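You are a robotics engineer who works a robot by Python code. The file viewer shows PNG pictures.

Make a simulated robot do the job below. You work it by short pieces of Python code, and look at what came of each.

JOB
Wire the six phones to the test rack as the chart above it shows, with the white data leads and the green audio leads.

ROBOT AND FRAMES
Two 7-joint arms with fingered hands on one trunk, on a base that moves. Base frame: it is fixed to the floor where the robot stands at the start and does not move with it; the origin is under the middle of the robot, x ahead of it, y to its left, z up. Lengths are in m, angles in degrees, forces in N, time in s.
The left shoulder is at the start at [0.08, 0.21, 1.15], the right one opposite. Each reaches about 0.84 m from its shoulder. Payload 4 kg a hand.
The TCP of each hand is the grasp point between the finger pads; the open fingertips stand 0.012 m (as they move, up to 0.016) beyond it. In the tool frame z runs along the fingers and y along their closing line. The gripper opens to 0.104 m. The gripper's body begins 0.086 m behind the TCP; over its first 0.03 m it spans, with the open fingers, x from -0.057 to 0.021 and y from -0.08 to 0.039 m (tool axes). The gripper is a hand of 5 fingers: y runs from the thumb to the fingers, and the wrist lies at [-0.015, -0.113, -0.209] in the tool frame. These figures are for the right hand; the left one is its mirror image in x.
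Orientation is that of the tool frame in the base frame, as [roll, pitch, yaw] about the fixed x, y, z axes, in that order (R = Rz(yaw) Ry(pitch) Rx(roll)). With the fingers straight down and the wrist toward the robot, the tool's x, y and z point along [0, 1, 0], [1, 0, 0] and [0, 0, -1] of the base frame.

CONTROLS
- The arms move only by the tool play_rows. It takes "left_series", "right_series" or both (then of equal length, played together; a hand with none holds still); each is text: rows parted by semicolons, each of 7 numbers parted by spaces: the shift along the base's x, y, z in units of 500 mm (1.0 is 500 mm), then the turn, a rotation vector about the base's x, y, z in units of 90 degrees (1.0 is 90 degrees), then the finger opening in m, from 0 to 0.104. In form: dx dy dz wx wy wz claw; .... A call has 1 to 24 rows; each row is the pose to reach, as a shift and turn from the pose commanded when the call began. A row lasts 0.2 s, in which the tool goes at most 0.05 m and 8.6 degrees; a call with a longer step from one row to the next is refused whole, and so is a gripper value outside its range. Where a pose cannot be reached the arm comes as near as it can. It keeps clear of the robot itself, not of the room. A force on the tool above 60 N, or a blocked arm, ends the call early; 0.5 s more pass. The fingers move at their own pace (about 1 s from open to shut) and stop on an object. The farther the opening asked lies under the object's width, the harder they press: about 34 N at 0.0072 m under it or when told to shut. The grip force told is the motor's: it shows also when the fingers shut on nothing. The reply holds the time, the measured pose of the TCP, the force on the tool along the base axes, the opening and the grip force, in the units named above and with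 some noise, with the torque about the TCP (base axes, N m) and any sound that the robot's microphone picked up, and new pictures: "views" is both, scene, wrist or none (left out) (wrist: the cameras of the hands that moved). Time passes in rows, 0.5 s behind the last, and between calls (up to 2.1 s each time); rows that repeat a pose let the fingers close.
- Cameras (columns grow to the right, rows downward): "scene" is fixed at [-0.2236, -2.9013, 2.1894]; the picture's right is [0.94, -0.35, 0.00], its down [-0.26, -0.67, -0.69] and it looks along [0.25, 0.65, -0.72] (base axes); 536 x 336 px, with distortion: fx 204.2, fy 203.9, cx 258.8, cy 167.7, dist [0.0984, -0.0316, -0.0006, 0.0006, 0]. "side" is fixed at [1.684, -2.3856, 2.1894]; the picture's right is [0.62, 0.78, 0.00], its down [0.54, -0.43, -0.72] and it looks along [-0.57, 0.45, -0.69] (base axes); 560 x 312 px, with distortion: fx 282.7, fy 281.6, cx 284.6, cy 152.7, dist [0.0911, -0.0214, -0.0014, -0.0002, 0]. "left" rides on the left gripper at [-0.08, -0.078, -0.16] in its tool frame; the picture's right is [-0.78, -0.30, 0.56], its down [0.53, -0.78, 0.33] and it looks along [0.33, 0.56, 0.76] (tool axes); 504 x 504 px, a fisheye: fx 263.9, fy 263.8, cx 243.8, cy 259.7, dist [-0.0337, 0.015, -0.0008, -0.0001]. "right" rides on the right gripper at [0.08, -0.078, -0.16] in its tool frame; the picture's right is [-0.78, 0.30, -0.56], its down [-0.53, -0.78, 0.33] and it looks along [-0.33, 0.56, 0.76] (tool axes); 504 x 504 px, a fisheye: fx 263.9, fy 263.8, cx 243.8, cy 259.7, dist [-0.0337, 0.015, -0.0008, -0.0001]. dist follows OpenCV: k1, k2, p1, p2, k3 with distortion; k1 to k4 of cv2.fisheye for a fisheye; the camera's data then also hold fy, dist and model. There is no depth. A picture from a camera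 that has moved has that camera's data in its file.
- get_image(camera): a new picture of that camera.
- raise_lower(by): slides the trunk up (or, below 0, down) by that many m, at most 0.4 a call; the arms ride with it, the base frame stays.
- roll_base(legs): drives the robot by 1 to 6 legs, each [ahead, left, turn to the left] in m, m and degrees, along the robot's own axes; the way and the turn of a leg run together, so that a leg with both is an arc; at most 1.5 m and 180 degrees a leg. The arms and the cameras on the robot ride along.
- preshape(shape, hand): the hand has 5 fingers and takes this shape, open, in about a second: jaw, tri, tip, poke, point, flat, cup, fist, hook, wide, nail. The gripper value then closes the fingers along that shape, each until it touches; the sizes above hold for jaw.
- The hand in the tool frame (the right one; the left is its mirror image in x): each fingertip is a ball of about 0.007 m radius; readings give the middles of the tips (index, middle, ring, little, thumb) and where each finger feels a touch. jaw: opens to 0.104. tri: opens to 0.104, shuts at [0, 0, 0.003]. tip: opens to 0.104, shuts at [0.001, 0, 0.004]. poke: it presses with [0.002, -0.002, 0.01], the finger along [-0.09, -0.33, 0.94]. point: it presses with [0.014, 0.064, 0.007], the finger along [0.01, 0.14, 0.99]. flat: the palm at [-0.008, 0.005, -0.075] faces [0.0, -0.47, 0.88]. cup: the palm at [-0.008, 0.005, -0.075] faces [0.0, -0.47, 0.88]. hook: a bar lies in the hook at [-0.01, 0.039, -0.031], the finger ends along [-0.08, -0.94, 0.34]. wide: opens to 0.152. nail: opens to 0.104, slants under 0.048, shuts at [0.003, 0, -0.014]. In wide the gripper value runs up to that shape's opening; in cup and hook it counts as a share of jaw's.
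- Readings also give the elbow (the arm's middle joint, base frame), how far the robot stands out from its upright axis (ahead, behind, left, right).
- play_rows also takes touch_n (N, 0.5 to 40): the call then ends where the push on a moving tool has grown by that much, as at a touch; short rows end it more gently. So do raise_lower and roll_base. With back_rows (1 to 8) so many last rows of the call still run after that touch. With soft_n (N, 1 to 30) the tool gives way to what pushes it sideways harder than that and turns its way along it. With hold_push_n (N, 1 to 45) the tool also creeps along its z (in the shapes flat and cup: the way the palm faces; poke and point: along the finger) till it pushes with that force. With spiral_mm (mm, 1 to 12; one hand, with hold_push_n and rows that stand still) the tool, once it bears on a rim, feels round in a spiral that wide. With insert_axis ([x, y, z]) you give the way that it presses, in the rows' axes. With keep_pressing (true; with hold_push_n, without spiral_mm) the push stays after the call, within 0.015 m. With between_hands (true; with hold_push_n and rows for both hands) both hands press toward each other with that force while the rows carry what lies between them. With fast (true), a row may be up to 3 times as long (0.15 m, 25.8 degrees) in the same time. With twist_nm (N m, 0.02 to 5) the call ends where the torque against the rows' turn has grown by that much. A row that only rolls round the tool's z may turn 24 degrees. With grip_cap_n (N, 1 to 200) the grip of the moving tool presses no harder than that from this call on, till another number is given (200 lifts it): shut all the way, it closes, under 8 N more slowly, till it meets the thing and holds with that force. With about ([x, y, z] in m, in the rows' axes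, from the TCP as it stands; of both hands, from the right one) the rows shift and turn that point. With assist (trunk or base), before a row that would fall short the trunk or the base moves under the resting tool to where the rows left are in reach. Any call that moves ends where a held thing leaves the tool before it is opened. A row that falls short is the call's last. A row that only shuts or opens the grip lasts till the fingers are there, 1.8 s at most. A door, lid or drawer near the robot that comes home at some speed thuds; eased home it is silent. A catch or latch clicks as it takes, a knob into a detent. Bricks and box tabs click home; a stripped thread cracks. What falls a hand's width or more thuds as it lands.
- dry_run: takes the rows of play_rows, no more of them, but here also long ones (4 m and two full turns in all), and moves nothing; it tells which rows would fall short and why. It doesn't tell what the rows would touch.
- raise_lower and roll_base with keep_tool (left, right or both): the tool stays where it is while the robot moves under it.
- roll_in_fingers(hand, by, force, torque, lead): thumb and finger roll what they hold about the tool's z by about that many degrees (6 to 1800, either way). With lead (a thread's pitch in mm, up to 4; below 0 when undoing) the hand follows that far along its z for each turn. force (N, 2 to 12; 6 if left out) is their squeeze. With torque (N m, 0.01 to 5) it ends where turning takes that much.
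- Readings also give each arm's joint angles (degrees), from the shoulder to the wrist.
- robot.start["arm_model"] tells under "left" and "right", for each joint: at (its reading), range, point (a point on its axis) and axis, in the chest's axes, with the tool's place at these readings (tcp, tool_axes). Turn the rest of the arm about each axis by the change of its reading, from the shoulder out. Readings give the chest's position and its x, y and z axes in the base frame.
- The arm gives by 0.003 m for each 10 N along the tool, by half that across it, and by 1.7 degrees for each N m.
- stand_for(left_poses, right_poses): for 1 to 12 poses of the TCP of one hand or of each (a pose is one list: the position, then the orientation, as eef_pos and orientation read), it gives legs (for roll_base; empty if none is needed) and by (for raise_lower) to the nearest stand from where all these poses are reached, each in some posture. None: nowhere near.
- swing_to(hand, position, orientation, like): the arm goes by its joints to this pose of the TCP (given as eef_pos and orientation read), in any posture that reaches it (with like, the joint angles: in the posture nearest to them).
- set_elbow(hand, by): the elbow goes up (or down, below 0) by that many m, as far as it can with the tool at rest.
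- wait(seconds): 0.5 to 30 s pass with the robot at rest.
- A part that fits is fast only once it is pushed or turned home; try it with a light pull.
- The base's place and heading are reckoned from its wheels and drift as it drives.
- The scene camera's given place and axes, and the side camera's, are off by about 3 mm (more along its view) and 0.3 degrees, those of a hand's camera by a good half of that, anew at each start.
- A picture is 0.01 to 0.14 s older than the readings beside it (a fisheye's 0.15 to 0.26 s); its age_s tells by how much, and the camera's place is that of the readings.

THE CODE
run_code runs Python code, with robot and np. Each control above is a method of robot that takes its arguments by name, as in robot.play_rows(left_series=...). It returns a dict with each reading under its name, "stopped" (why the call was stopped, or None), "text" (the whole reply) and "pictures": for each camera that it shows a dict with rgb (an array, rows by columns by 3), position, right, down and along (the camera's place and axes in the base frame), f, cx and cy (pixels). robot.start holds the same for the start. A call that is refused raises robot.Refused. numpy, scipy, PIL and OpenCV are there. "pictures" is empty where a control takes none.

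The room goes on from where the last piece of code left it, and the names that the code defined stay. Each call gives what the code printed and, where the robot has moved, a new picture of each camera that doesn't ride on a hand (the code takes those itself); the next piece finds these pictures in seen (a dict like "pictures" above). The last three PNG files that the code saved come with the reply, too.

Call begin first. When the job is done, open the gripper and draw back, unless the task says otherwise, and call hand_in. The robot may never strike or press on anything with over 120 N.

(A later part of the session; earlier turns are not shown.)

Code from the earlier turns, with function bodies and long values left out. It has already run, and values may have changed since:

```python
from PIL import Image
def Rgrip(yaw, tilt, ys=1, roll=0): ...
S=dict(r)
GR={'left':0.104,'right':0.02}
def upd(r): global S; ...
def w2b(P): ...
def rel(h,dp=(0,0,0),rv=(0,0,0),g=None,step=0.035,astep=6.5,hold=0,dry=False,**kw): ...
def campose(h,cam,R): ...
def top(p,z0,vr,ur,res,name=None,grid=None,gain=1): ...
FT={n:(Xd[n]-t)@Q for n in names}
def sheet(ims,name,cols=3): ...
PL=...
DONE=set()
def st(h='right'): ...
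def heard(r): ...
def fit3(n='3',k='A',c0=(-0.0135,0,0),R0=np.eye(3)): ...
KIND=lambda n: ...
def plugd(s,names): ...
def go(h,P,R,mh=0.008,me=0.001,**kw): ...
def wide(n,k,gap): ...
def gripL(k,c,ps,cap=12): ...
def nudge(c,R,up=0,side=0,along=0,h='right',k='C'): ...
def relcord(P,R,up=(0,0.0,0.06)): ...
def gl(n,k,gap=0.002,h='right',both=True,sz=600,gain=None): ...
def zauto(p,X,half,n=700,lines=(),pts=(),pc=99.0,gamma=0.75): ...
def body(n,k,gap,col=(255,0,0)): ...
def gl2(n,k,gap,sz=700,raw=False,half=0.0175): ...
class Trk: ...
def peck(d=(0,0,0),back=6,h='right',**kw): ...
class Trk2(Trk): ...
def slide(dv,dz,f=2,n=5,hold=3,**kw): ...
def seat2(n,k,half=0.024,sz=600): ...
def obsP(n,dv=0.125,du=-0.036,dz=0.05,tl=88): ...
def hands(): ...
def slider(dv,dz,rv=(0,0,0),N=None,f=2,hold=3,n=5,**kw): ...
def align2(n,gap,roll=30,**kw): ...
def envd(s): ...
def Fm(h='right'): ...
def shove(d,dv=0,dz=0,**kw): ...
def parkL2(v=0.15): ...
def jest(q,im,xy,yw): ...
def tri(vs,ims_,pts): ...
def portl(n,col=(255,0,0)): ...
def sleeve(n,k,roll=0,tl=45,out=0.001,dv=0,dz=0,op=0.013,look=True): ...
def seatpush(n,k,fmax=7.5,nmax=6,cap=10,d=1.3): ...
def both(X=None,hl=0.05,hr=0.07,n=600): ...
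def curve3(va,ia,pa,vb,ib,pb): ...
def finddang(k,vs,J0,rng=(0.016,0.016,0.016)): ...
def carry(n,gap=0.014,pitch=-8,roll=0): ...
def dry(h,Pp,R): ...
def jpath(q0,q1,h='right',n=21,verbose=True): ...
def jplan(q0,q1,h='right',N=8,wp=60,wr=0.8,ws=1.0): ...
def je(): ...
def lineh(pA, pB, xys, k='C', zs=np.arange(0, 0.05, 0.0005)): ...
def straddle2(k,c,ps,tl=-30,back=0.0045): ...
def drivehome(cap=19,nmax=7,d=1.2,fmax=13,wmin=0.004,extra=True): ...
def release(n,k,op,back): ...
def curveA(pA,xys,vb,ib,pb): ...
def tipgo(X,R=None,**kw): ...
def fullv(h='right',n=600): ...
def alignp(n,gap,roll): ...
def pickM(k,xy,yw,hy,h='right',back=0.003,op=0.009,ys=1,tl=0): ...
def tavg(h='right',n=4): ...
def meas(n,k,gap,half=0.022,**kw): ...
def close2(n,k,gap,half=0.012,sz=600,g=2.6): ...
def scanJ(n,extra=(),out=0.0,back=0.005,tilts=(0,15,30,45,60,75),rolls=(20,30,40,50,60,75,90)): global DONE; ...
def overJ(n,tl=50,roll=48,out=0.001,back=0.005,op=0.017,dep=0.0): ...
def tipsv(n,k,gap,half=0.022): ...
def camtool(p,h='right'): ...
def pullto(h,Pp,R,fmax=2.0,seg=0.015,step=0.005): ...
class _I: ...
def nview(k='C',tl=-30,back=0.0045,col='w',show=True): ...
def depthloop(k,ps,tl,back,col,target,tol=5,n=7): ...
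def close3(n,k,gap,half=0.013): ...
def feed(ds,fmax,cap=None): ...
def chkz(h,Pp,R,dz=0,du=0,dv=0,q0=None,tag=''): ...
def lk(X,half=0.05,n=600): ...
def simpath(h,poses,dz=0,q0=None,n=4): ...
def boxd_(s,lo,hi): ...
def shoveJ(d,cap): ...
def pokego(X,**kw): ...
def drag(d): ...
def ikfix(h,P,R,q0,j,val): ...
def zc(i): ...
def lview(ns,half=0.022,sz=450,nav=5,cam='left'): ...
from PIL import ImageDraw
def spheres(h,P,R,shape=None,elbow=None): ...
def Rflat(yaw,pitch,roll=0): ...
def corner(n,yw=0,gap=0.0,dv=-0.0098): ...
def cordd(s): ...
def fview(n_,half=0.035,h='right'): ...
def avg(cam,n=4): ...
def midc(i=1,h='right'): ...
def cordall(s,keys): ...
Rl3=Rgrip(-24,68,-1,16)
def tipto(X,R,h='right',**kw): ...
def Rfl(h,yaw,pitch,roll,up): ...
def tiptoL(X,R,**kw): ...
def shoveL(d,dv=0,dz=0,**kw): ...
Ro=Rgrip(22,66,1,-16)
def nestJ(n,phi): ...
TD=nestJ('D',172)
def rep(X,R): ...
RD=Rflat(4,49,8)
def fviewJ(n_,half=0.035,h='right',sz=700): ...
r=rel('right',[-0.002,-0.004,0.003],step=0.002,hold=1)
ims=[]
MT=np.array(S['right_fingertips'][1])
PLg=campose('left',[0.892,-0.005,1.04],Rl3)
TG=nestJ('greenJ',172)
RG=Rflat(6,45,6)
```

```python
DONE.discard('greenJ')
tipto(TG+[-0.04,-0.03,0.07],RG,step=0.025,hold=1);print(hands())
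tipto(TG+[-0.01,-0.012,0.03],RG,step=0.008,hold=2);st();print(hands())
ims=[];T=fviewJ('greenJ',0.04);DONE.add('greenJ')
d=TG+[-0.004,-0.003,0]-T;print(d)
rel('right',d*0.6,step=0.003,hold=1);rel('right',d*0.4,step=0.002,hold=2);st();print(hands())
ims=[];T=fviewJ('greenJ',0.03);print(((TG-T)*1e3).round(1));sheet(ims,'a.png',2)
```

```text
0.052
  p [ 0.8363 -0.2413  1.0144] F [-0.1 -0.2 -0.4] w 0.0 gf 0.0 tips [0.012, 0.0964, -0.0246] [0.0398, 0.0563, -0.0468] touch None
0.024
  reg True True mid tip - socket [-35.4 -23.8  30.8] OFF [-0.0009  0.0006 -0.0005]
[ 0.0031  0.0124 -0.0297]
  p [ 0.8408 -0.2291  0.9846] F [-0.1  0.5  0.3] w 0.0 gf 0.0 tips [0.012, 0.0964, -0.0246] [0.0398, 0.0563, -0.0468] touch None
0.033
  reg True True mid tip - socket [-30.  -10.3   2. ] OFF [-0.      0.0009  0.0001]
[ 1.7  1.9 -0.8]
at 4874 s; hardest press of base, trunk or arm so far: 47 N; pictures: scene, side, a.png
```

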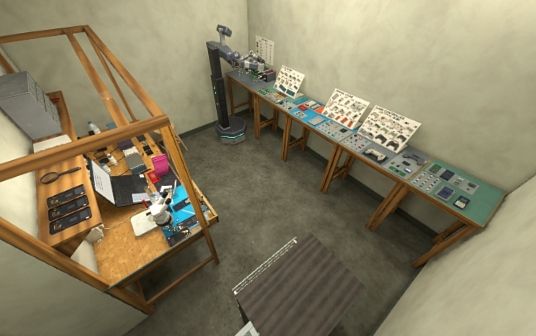

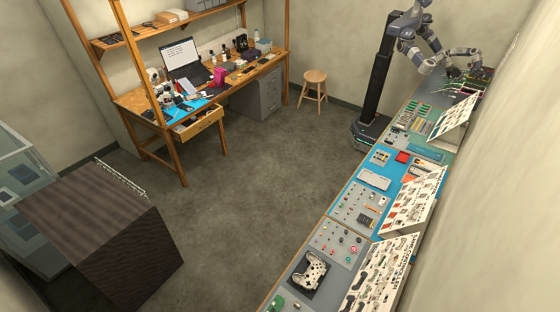

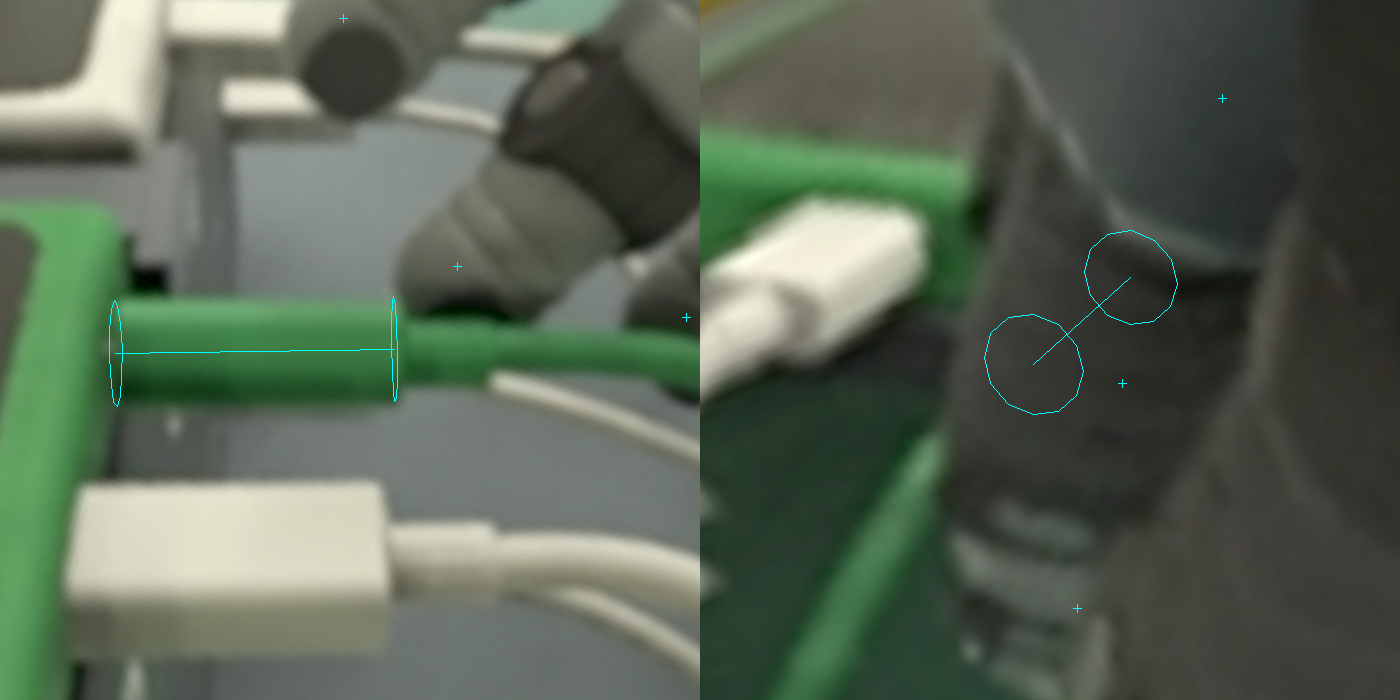

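```python
ims=[]
r=shove(-1.2,1.2,-0.7)
for i in range(5):
    r=shove(0,0.7,0);print('     ',midc())
    if midc() is not None or Fm()[1]<-0.55: break
for i in range(8):
    F=Fm();r=shove(0.9,0.2 if F[1]>-0.6 else (-0.4 if F[1]<-1.5 else 0),float(np.clip(F[2]*0.25,-0.4,0.4)) if abs(F[2])>0.8 else 0);c=midc();print('     ',c)
    if heard(r) or Fm()[0]<-4.5 or np.abs(Fm()[1:]).max()>3 or r['stopped']: break
T=fviewJ('greenJ',0.025);sheet(ims[:1],'a.png',1)
```

```text
shove -1.2 F [-0.  -0.  -0.2] w 0.0 gf 0.1  []
  shove 0 F [-0.2 -0.4  0.4] w 0.0 gf 0.1  []
      None
  shove 0 F [-0.1 -0.6  0.1] w 0.0 gf 0.0  []
      None
  shove 0.9 F [-0.4 -0.2 -0. ] w 0.0 gf 0.0  []
      None
  shove 0.9 F [ 0.1 -0.3 -0.1] w 0.0 gf 0.1  []
      None
  shove 0.9 F [-0.9 -0.4  0. ] w 0.0 gf 0.0  [[-0.0138, 0.114, -0.0184]]
      [ 5.8  7.  -0.6]
  shove 0.9 F [-1.9 -1.  -0. ] w 0.0 gf 0.0  [[-0.0155, 0.1126, -0.0195]]
      [5.2 6.2 0.9]
  shove 0.9 F [-2.7 -2.2 -0.5] w 0.0 gf 0.1  [[-0.0145, 0.1147, -0.0213]]
      [ 6.5  5.5 -1.3]
  shove 0.9 F [-4.3 -1.4  0.2] w 0.0 gf 0.1  [[-0.015, 0.1139, -0.0204]]
      [6.3 5.9 0.5]
  shove 0.9 F [-5.2 -1.3  0.4] w 0.0 gf 0.0  [[-0.0154, 0.1121, -0.018]]
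      [6.2 6.  1.2]
  reg True True mid tip - socket [-31.9  -3.    2.2] OFF [ 0.0001  0.0011 -0.0004]
at 4888 s; hardest press of base, trunk or arm so far: 47 N; pictures: scene, side, a.png
```

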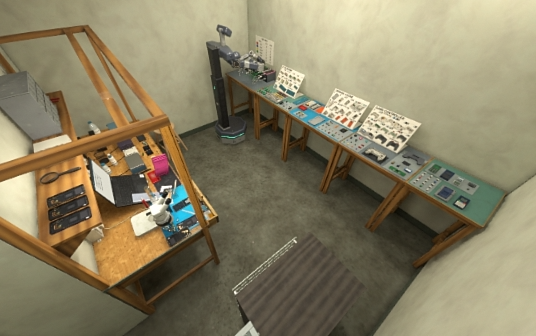

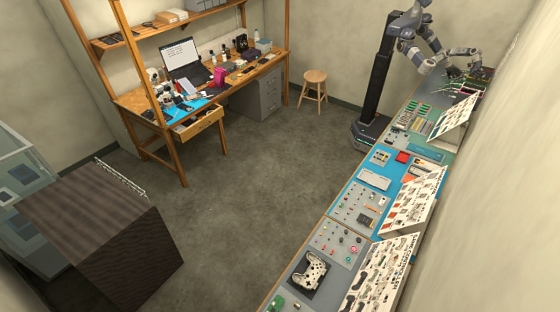

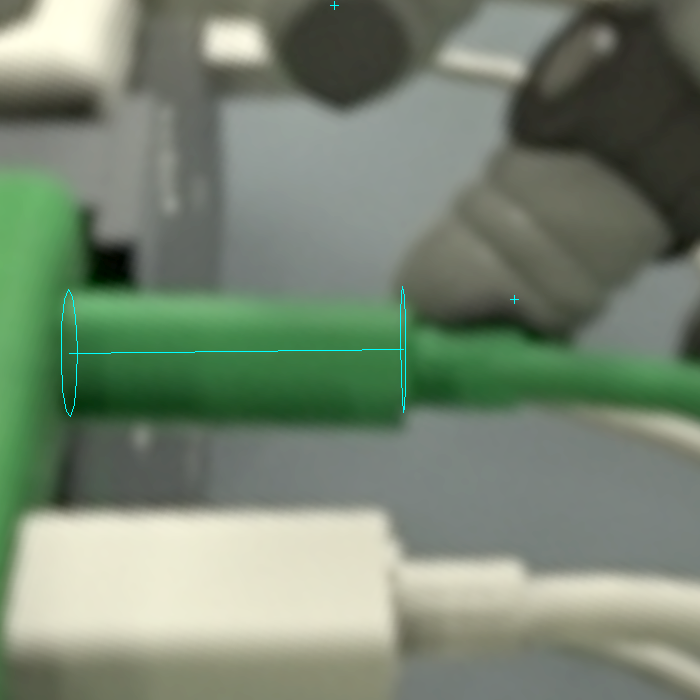

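```python
ims=[]
for i in range(4):
    F=Fm();r=shove(0.7 if F[0]>-6.5 else 0,-0.9 if F[1]<0.4 else 0,float(np.clip(F[2]*0.25,-0.4,0.4)) if abs(F[2])>0.8 else 0);c=midc();print('     ',c)
    if i%2: T=fviewJ('greenJ',0.025);print(Fm().round(1))
    if heard(r) or Fm()[0]<-9 or np.abs(Fm()[1:]).max()>4 or r['stopped'] or c is None: break
if i%2==0: T=fviewJ('greenJ',0.025)
sheet(ims[::2],'a.png',2)
```

```text
shove 0.7 F [-5.7 -1.6  0.3] w 0.0 gf 0.0  [[-0.0148, 0.1142, -0.0192]]
      [ 6.   5.9 -0.1]
  shove 0.7 F [-6.1 -0.7  0.2] w 0.0 gf 0.0  [[-0.0154, 0.1152, -0.0186]]
      [ 7.2  6.4 -0.4]
  reg True True mid tip - socket [-29.5  -6.4   0.3] OFF [ 0.0002  0.0008 -0.0004]
[-6.  -0.5  0.5]
  shove 0.7 F [-6.6 -0.8  0.1] w 0.0 gf 0.1  [[-0.0149, 0.1136, -0.0182]]
      [6.6 6.2 0.4]
  shove 0 F [-6.1 -0.2 -0.2] w 0.0 gf 0.1  [[-0.0147, 0.1131, -0.0189]]
      [ 5.2  5.9 -0. ]
  reg True True mid tip - socket [-30.  -10.8   4. ] OFF [-0.0001  0.0005  0.0002]
[-6.3  0.3 -0.1]
at 4896 s; hardest press of base, trunk or arm so far: 47 N; pictures: scene, side, a.png
```

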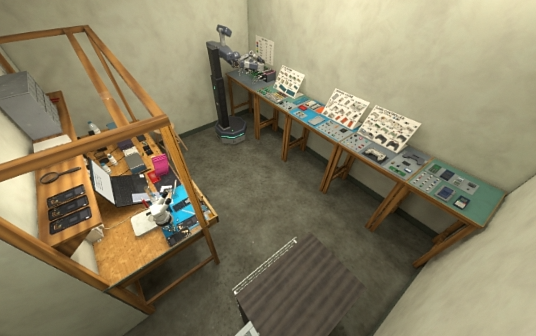

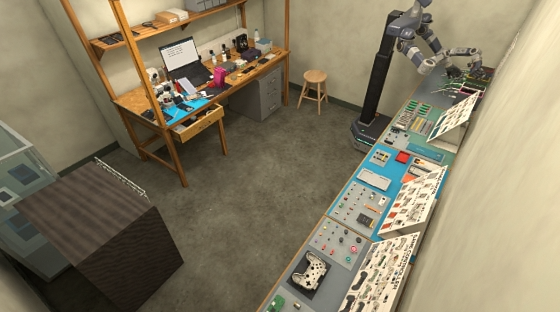

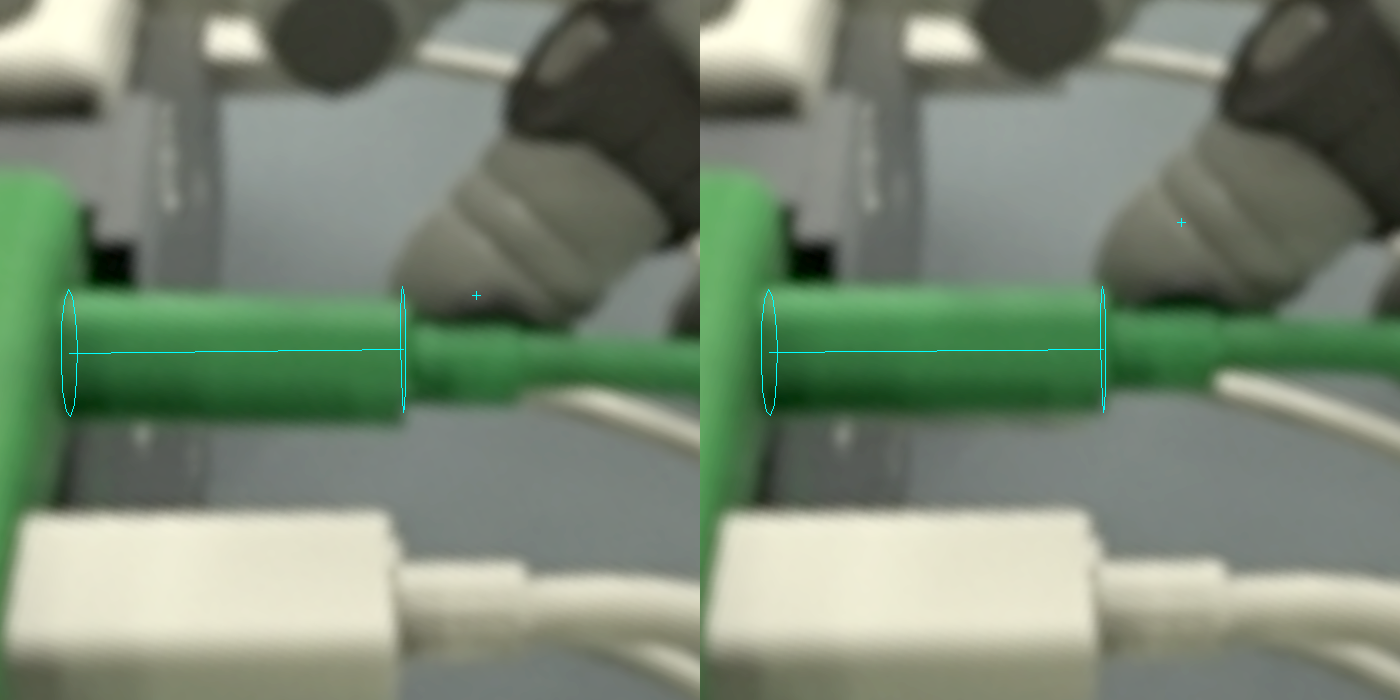

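```python
r=shove(0.9,-0.3,0);print(midc())
r=rel('right',[-0.006,0.0,0],step=0.001,hold=2);st();print(r['stopped'])
r=rel('right',[-0.002,-0.005,0.003],step=0.002,hold=1);st()
DONE.discard('greenJ')
tipto(TG+[-0.01,-0.014,0.03],RG,step=0.005,hold=1);st()
tipto(TG+[-0.04,-0.03,0.07],RG,step=0.012,hold=1);st();DONE.add('greenJ')
upd(robot.wait(seconds=2))
ims=[];x=lview(['greenJ','greenC'],half=0.018,sz=700);sheet(ims,'a.png',2)
```

```text
shove 0.9 F [-8.1 -0.6  0.9] w 0.0 gf 0.1  [[-0.0153, 0.1142, -0.0196]]
[7.3 7.  0. ]
  p [ 0.8394 -0.2303  0.9854] F [-3.1  0.  -0.6] w 0.0 gf 0.0 tips [0.012, 0.0964, -0.0246] [0.0398, 0.0563, -0.0468] touch [None, [-0.016, 0.1137, -0.0192], None, None, None]
None
  p [ 0.8396 -0.2337  0.9882] F [0.6 0.  0.4] w 0.0 gf 0.0 tips [0.012, 0.0964, -0.0246] [0.0398, 0.0563, -0.0468] touch None
  p [ 0.8354 -0.2447  1.0137] F [ 0.6 -0.2  0.4] w 0.0 gf 0.1 tips [0.012, 0.0964, -0.0246] [0.0398, 0.0563, -0.0468] touch None
  p [ 0.8047 -0.2583  1.0506] F [0.2 0.1 0.3] w 0.0 gf 0.0 tips [0.012, 0.0964, -0.0246] [0.0398, 0.0563, -0.0468] touch None
  reg True cam [ 0.89  -0.003  1.042]
at 4906 s; hardest press of base, trunk or arm so far: 47 N; pictures: scene, side, a.png
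```

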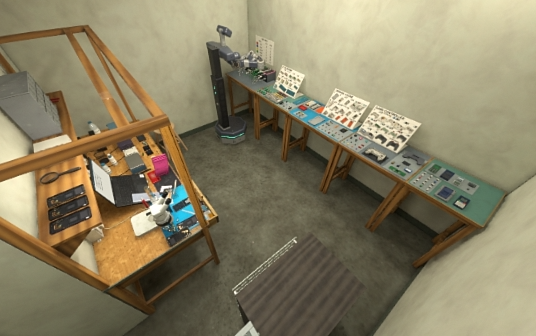

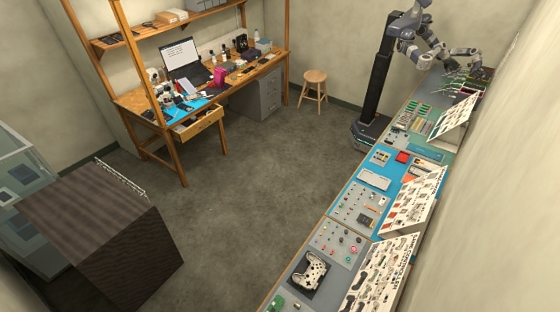

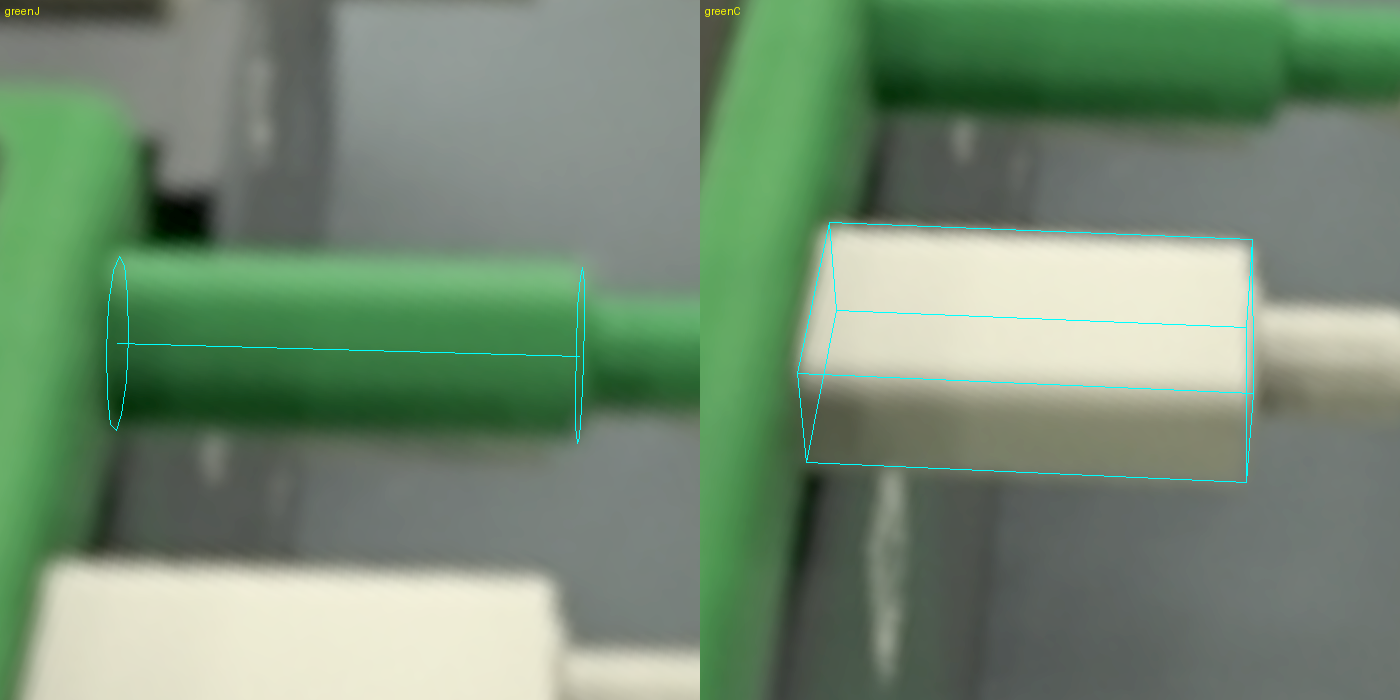

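```python
go('right',[0.78,-0.36,1.10],Rflat(10,45,0),step=0.03,hold=1)
for P_,R_ in [(np.array([0.96,-0.06,1.075]),Rgrip(-5,62,-1)),(np.array([0.88,0.06,1.06]),Rgrip(15,60,-1)),(np.array([0.76,0.20,1.07]),Rgrip(30,58,-1))]:
    go('left',P_,R_,step=0.025,hold=1)
print(S['left_joint angles'],w2b(S['left_elbow']).round(3),hands())
upd(robot.preshape(shape='nail',hand='right'));GR['right']=0.02;rel('right',g=0.02,hold=2)
go('right',[0.86,-0.30,1.09],Rgrip(5,52,1),step=0.03)
go('right',campose('right',[0.87,-0.37,1.07],Ro),Ro,step=0.03)
ims=[]
for v,ns in ((-0.375,['8','pinkC']),(-0.30,['6']),(-0.245,['5','whiteC']),(-0.175,['greenJ','greenC']),(-0.105,['A']),(-0.085,['yellowC','4']),(0.0,['3','blueC'])):
    go('right',campose('right',[0.896,v,1.034],Ro),Ro,step=0.02,hold=2);x=avg('right',5);print(v,x['ok'],x['position'].round(3))
    for n_ in ns:
        im=zauto(x,FT[n_]+[-0.012,0,0],0.019,400);ImageDraw.Draw(im).text((5,5),n_,fill=(255,0,0));ims.append(im)
sheet(ims,'a.png',4)
```

```text
[57.8, 13.8, -16.0, 135.5, 48.2, -92.2, -91.6] [0.442 0.134 0.928] 0.385
-0.375 True [ 0.893 -0.376  1.035]
-0.3 True [ 0.895 -0.298  1.033]
-0.245 True [ 0.896 -0.245  1.037]
-0.175 True [ 0.896 -0.175  1.034]
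  clear right {'wall': 0.019}
-0.105 True [ 0.895 -0.105  1.031]
-0.085 True [ 0.894 -0.084  1.035]
0.0 True [ 0.895 -0.     1.034]
at 4939 s; hardest press of base, trunk or arm so far: 47 N; pictures: scene, side, a.png
```

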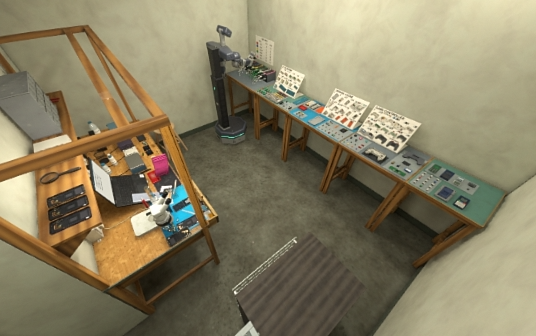

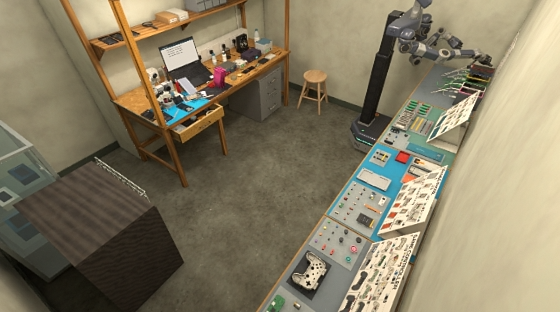

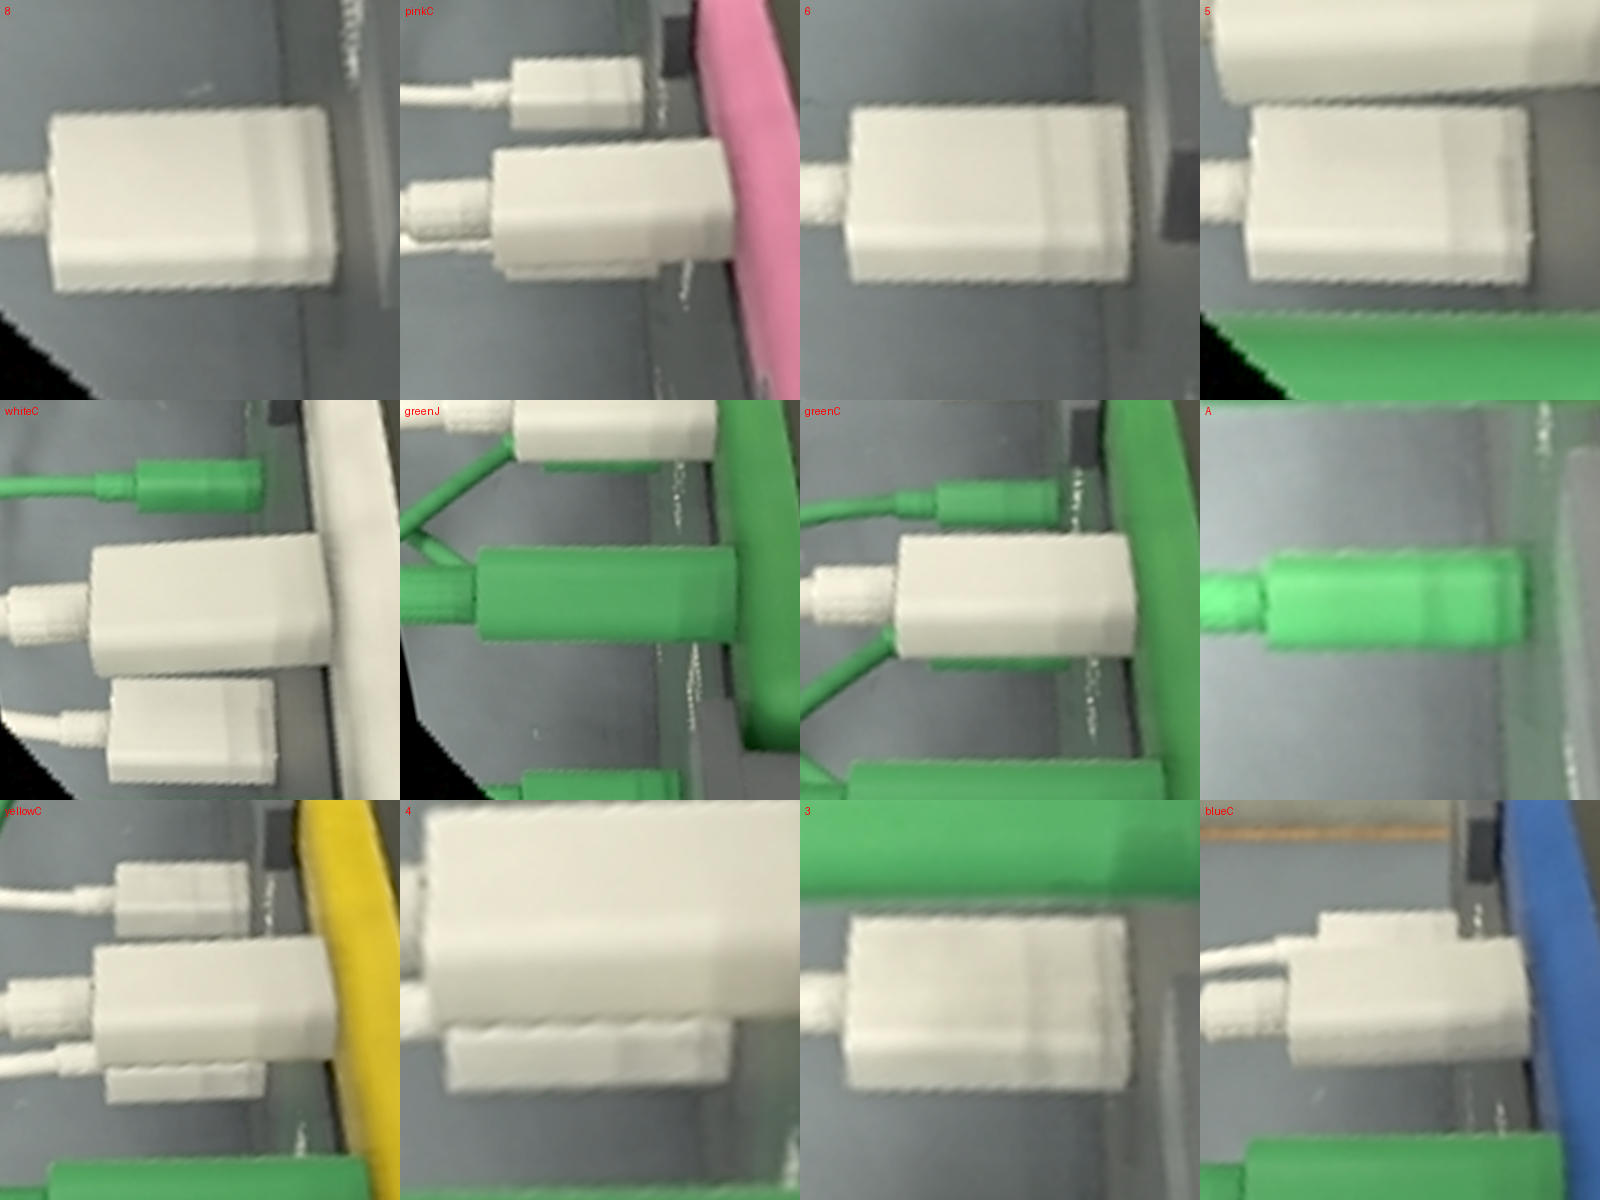

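```python
ims=[];x=avg('right',5)
for n_ in ('1','redC'):
    k_=KIND(n_);ims.append(zauto(x,FT[n_]+[-0.012,0,0],0.02,500,lines=body(n_,k_,-PL[k_]['l'],(0,255,255))))
sheet(ims,'b.png',2)
go('right',campose('right',[0.85,-0.10,1.09],Ro),Ro,step=0.03)
Rv=Rgrip(-25,35,1)
simpath('right',[(campose('right',[0.64,-0.08,1.20],Rv),Rv)])
go('right',[0.86,-0.10,1.10],Rgrip(0,50,1),step=0.03)
go('right',campose('right',[0.64,-0.08,1.20],Rv),Rv,step=0.03,hold=2);print(hands(),S['right_joint angles'])
x=avg('right',5);Image.fromarray(x['rgb']).resize((1100,1100),Image.LANCZOS).save('a.png')
```

```text
[ 0.816 -0.076  1.115] e 0.0 m 34 [ 13.  88. -74. 105.  49. -81.  11.] elb [ 0.69 -0.42  1.21] {}
0.152 [11.6, 86.7, -71.7, 104.6, 48.3, -84.1, 9.4]
at 4946 s; hardest press of base, trunk or arm so far: 47 N; pictures: scene, side, b.png, a.png
```

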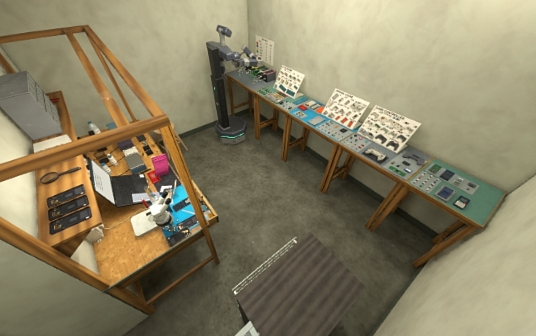

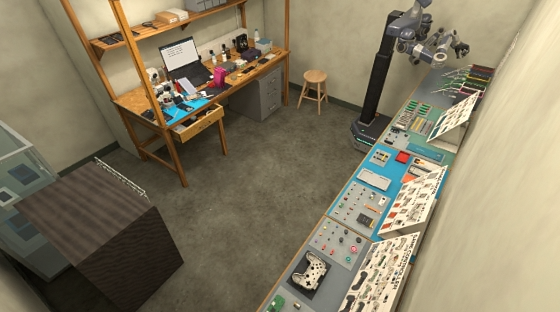

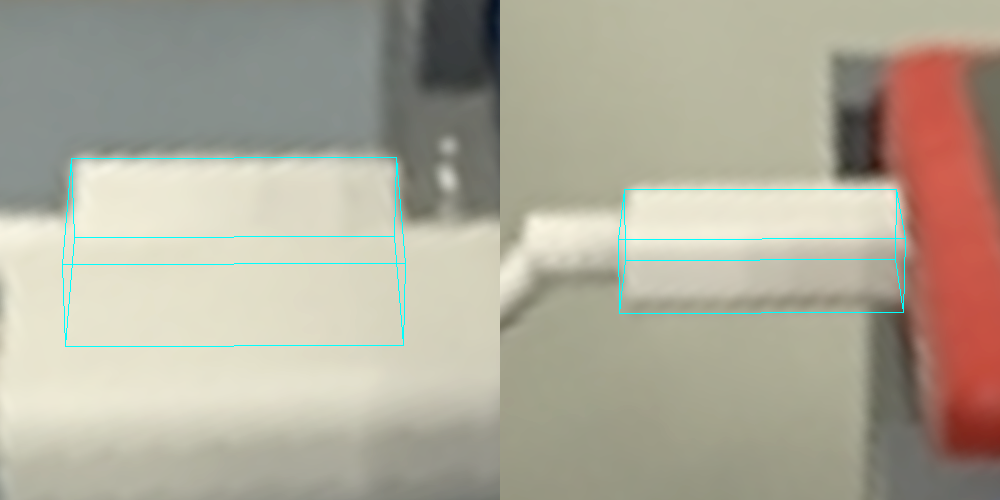

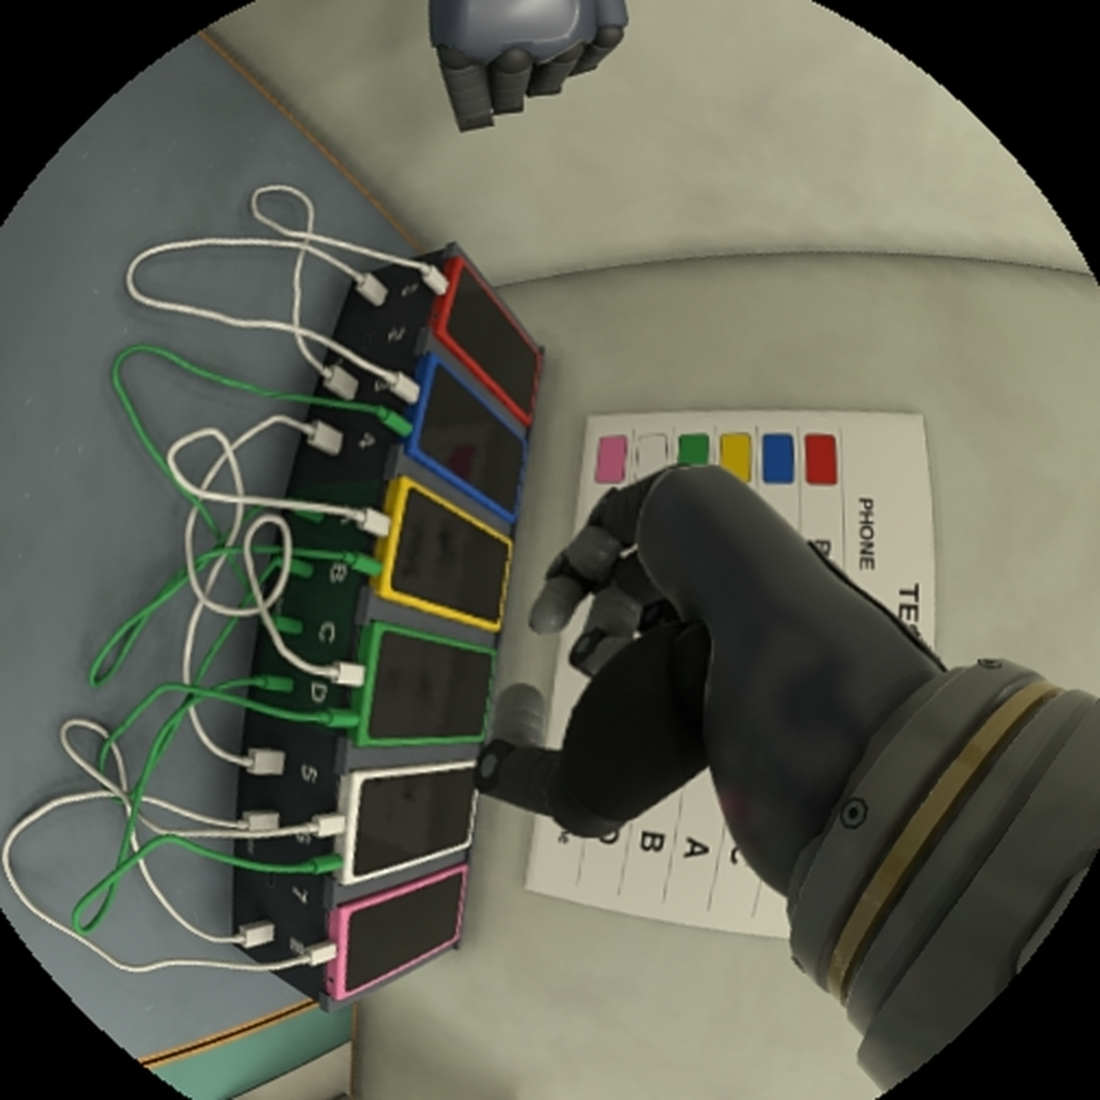

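```python
Rw=Rgrip(-20,60,1)
simpath('right',[(campose('right',[0.66,-0.20,1.12],Rw),Rw)])
go('right',campose('right',[0.66,-0.20,1.12],Rw),Rw,step=0.03,hold=2);x1=avg('right',5)
Rw2=Rgrip(-45,50,1)
go('right',campose('right',[0.64,-0.12,1.17],Rw2),Rw2,step=0.03,hold=2);x2=avg('right',5);xl=avg('left',4)
ims=[zauto(x_,[1.06,-0.03,1.16],0.2,700) for x_ in (x1,x2,xl)]+[top(x,0.90,(0.28,-0.34),(0.98,0.66),0.0009,gain=1.3)]
sheet(ims,'a.png',2)
```

```text
[ 0.854 -0.188  1.109] e 0.0 m 27 [ 36.  73. -79. 120.  24. -71. -11.] elb [ 0.62 -0.52  1.13] {}
at 4951 s; hardest press of base, trunk or arm so far: 47 N; pictures: scene, side, a.png
```

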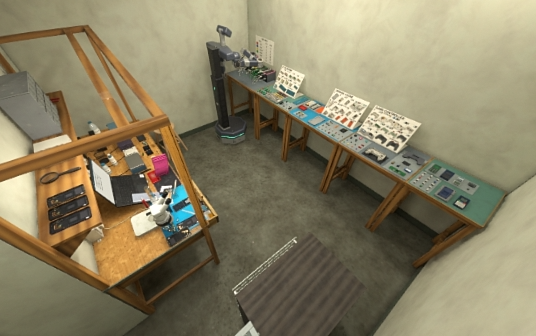

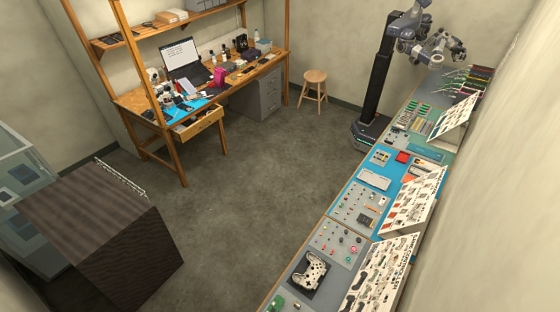

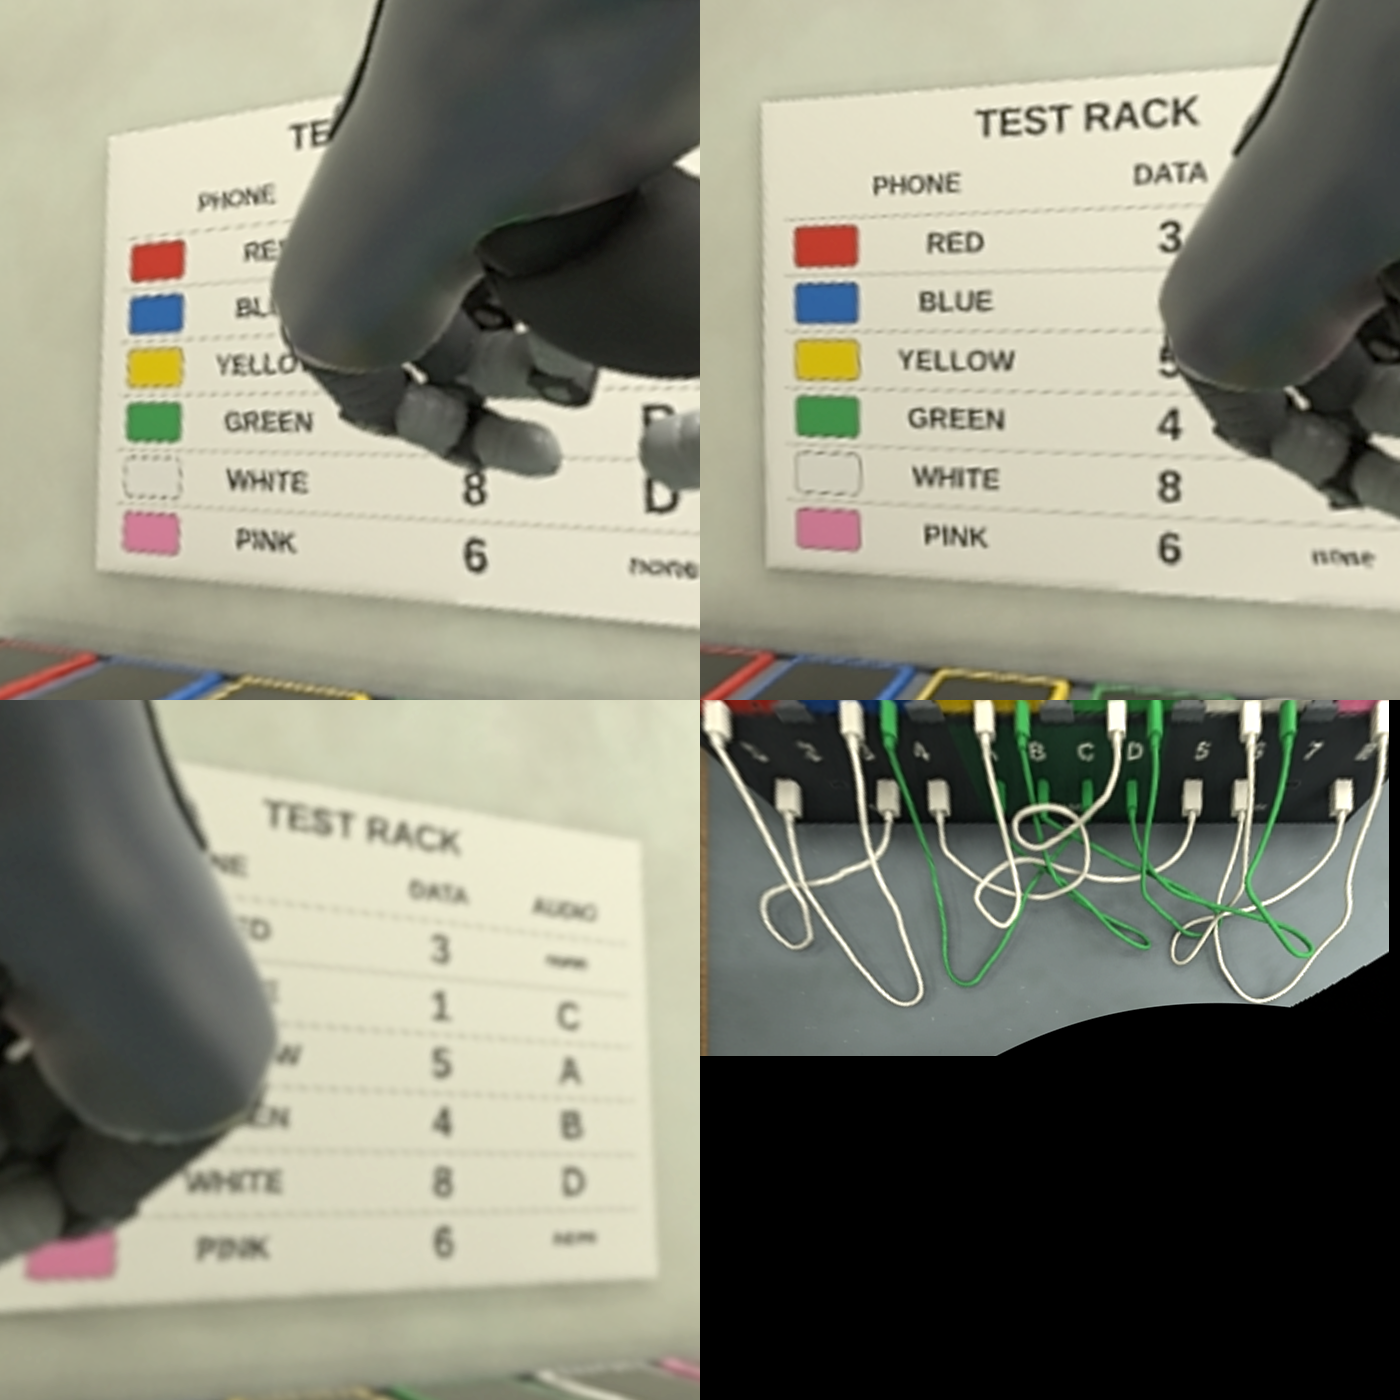

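```python
ims=[top(x_,0.90,(0.12,-0.32),(0.97,0.69),0.00035,gain=1.3) for x_ in (x,x2)];sheet(ims,'a.png',1)
simpath('right',[(np.array([0.70,-0.33,1.13]),Rgrip(0,35,1))]);simpath('left',[(np.array([0.72,0.12,1.10]),Rgrip(22,50,-1))])
go('right',[0.70,-0.33,1.13],Rgrip(0,35,1),step=0.03,hold=1)
go('left',[0.72,0.12,1.10],Rgrip(22,50,-1),step=0.02,hold=1)
for h in ('right','left'):
    upd(robot.preshape(shape='jaw',hand=h));GR[h]=0.09;rel(h,g=0.09,hold=3);st(h)
r=upd(robot.wait(seconds=8));print(hands(),w2b(S['left_elbow']).round(3));print([l for l in r['text'].split('\n') if 'sound' in l or 'hardest' in l or 'heard' in l])
xr=avg('right',4);xl=avg('left',4)
sheet([zauto(xr,[0.87,-0.07,0.91],0.33,700),zauto(xl,[0.87,0.0,0.91],0.3,700)],'b.png',2)
```

```text
[ 0.7  -0.33  1.13] e 0.0 m 15 [ 78.  69. -51. 127. 104. -85. -57.] elb [ 0.44 -0.6   1.11] {}
[0.72 0.12 1.1 ] e 0.001 m 3 [ 82.  40. -50. 144.  65. -91. -56.] elb [0.43 0.27 0.99] {'wall': 0.009}
  p [ 0.7012 -0.3322  1.1305] F [ 0.2 -0.  -0.1] w 0.0916 gf 0.0 tips [0.006, 0.0493, 0.0038] [0.0002, -0.0533, 0.0027] touch None
  p [0.7181 0.1194 1.1024] F [ 0.  -0.   0.1] w 0.0921 gf 0.0 tips [-0.0039, 0.0476, 0.0058] [-0.0001, -0.0536, 0.0036] touch None
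0.336 [0.488 0.195 0.952]
['hardest press of base, trunk or arm so far: 47 N']
at 4969 s; hardest press of base, trunk or arm so far: 47 N; pictures: scene, side, a.png, b.png
```

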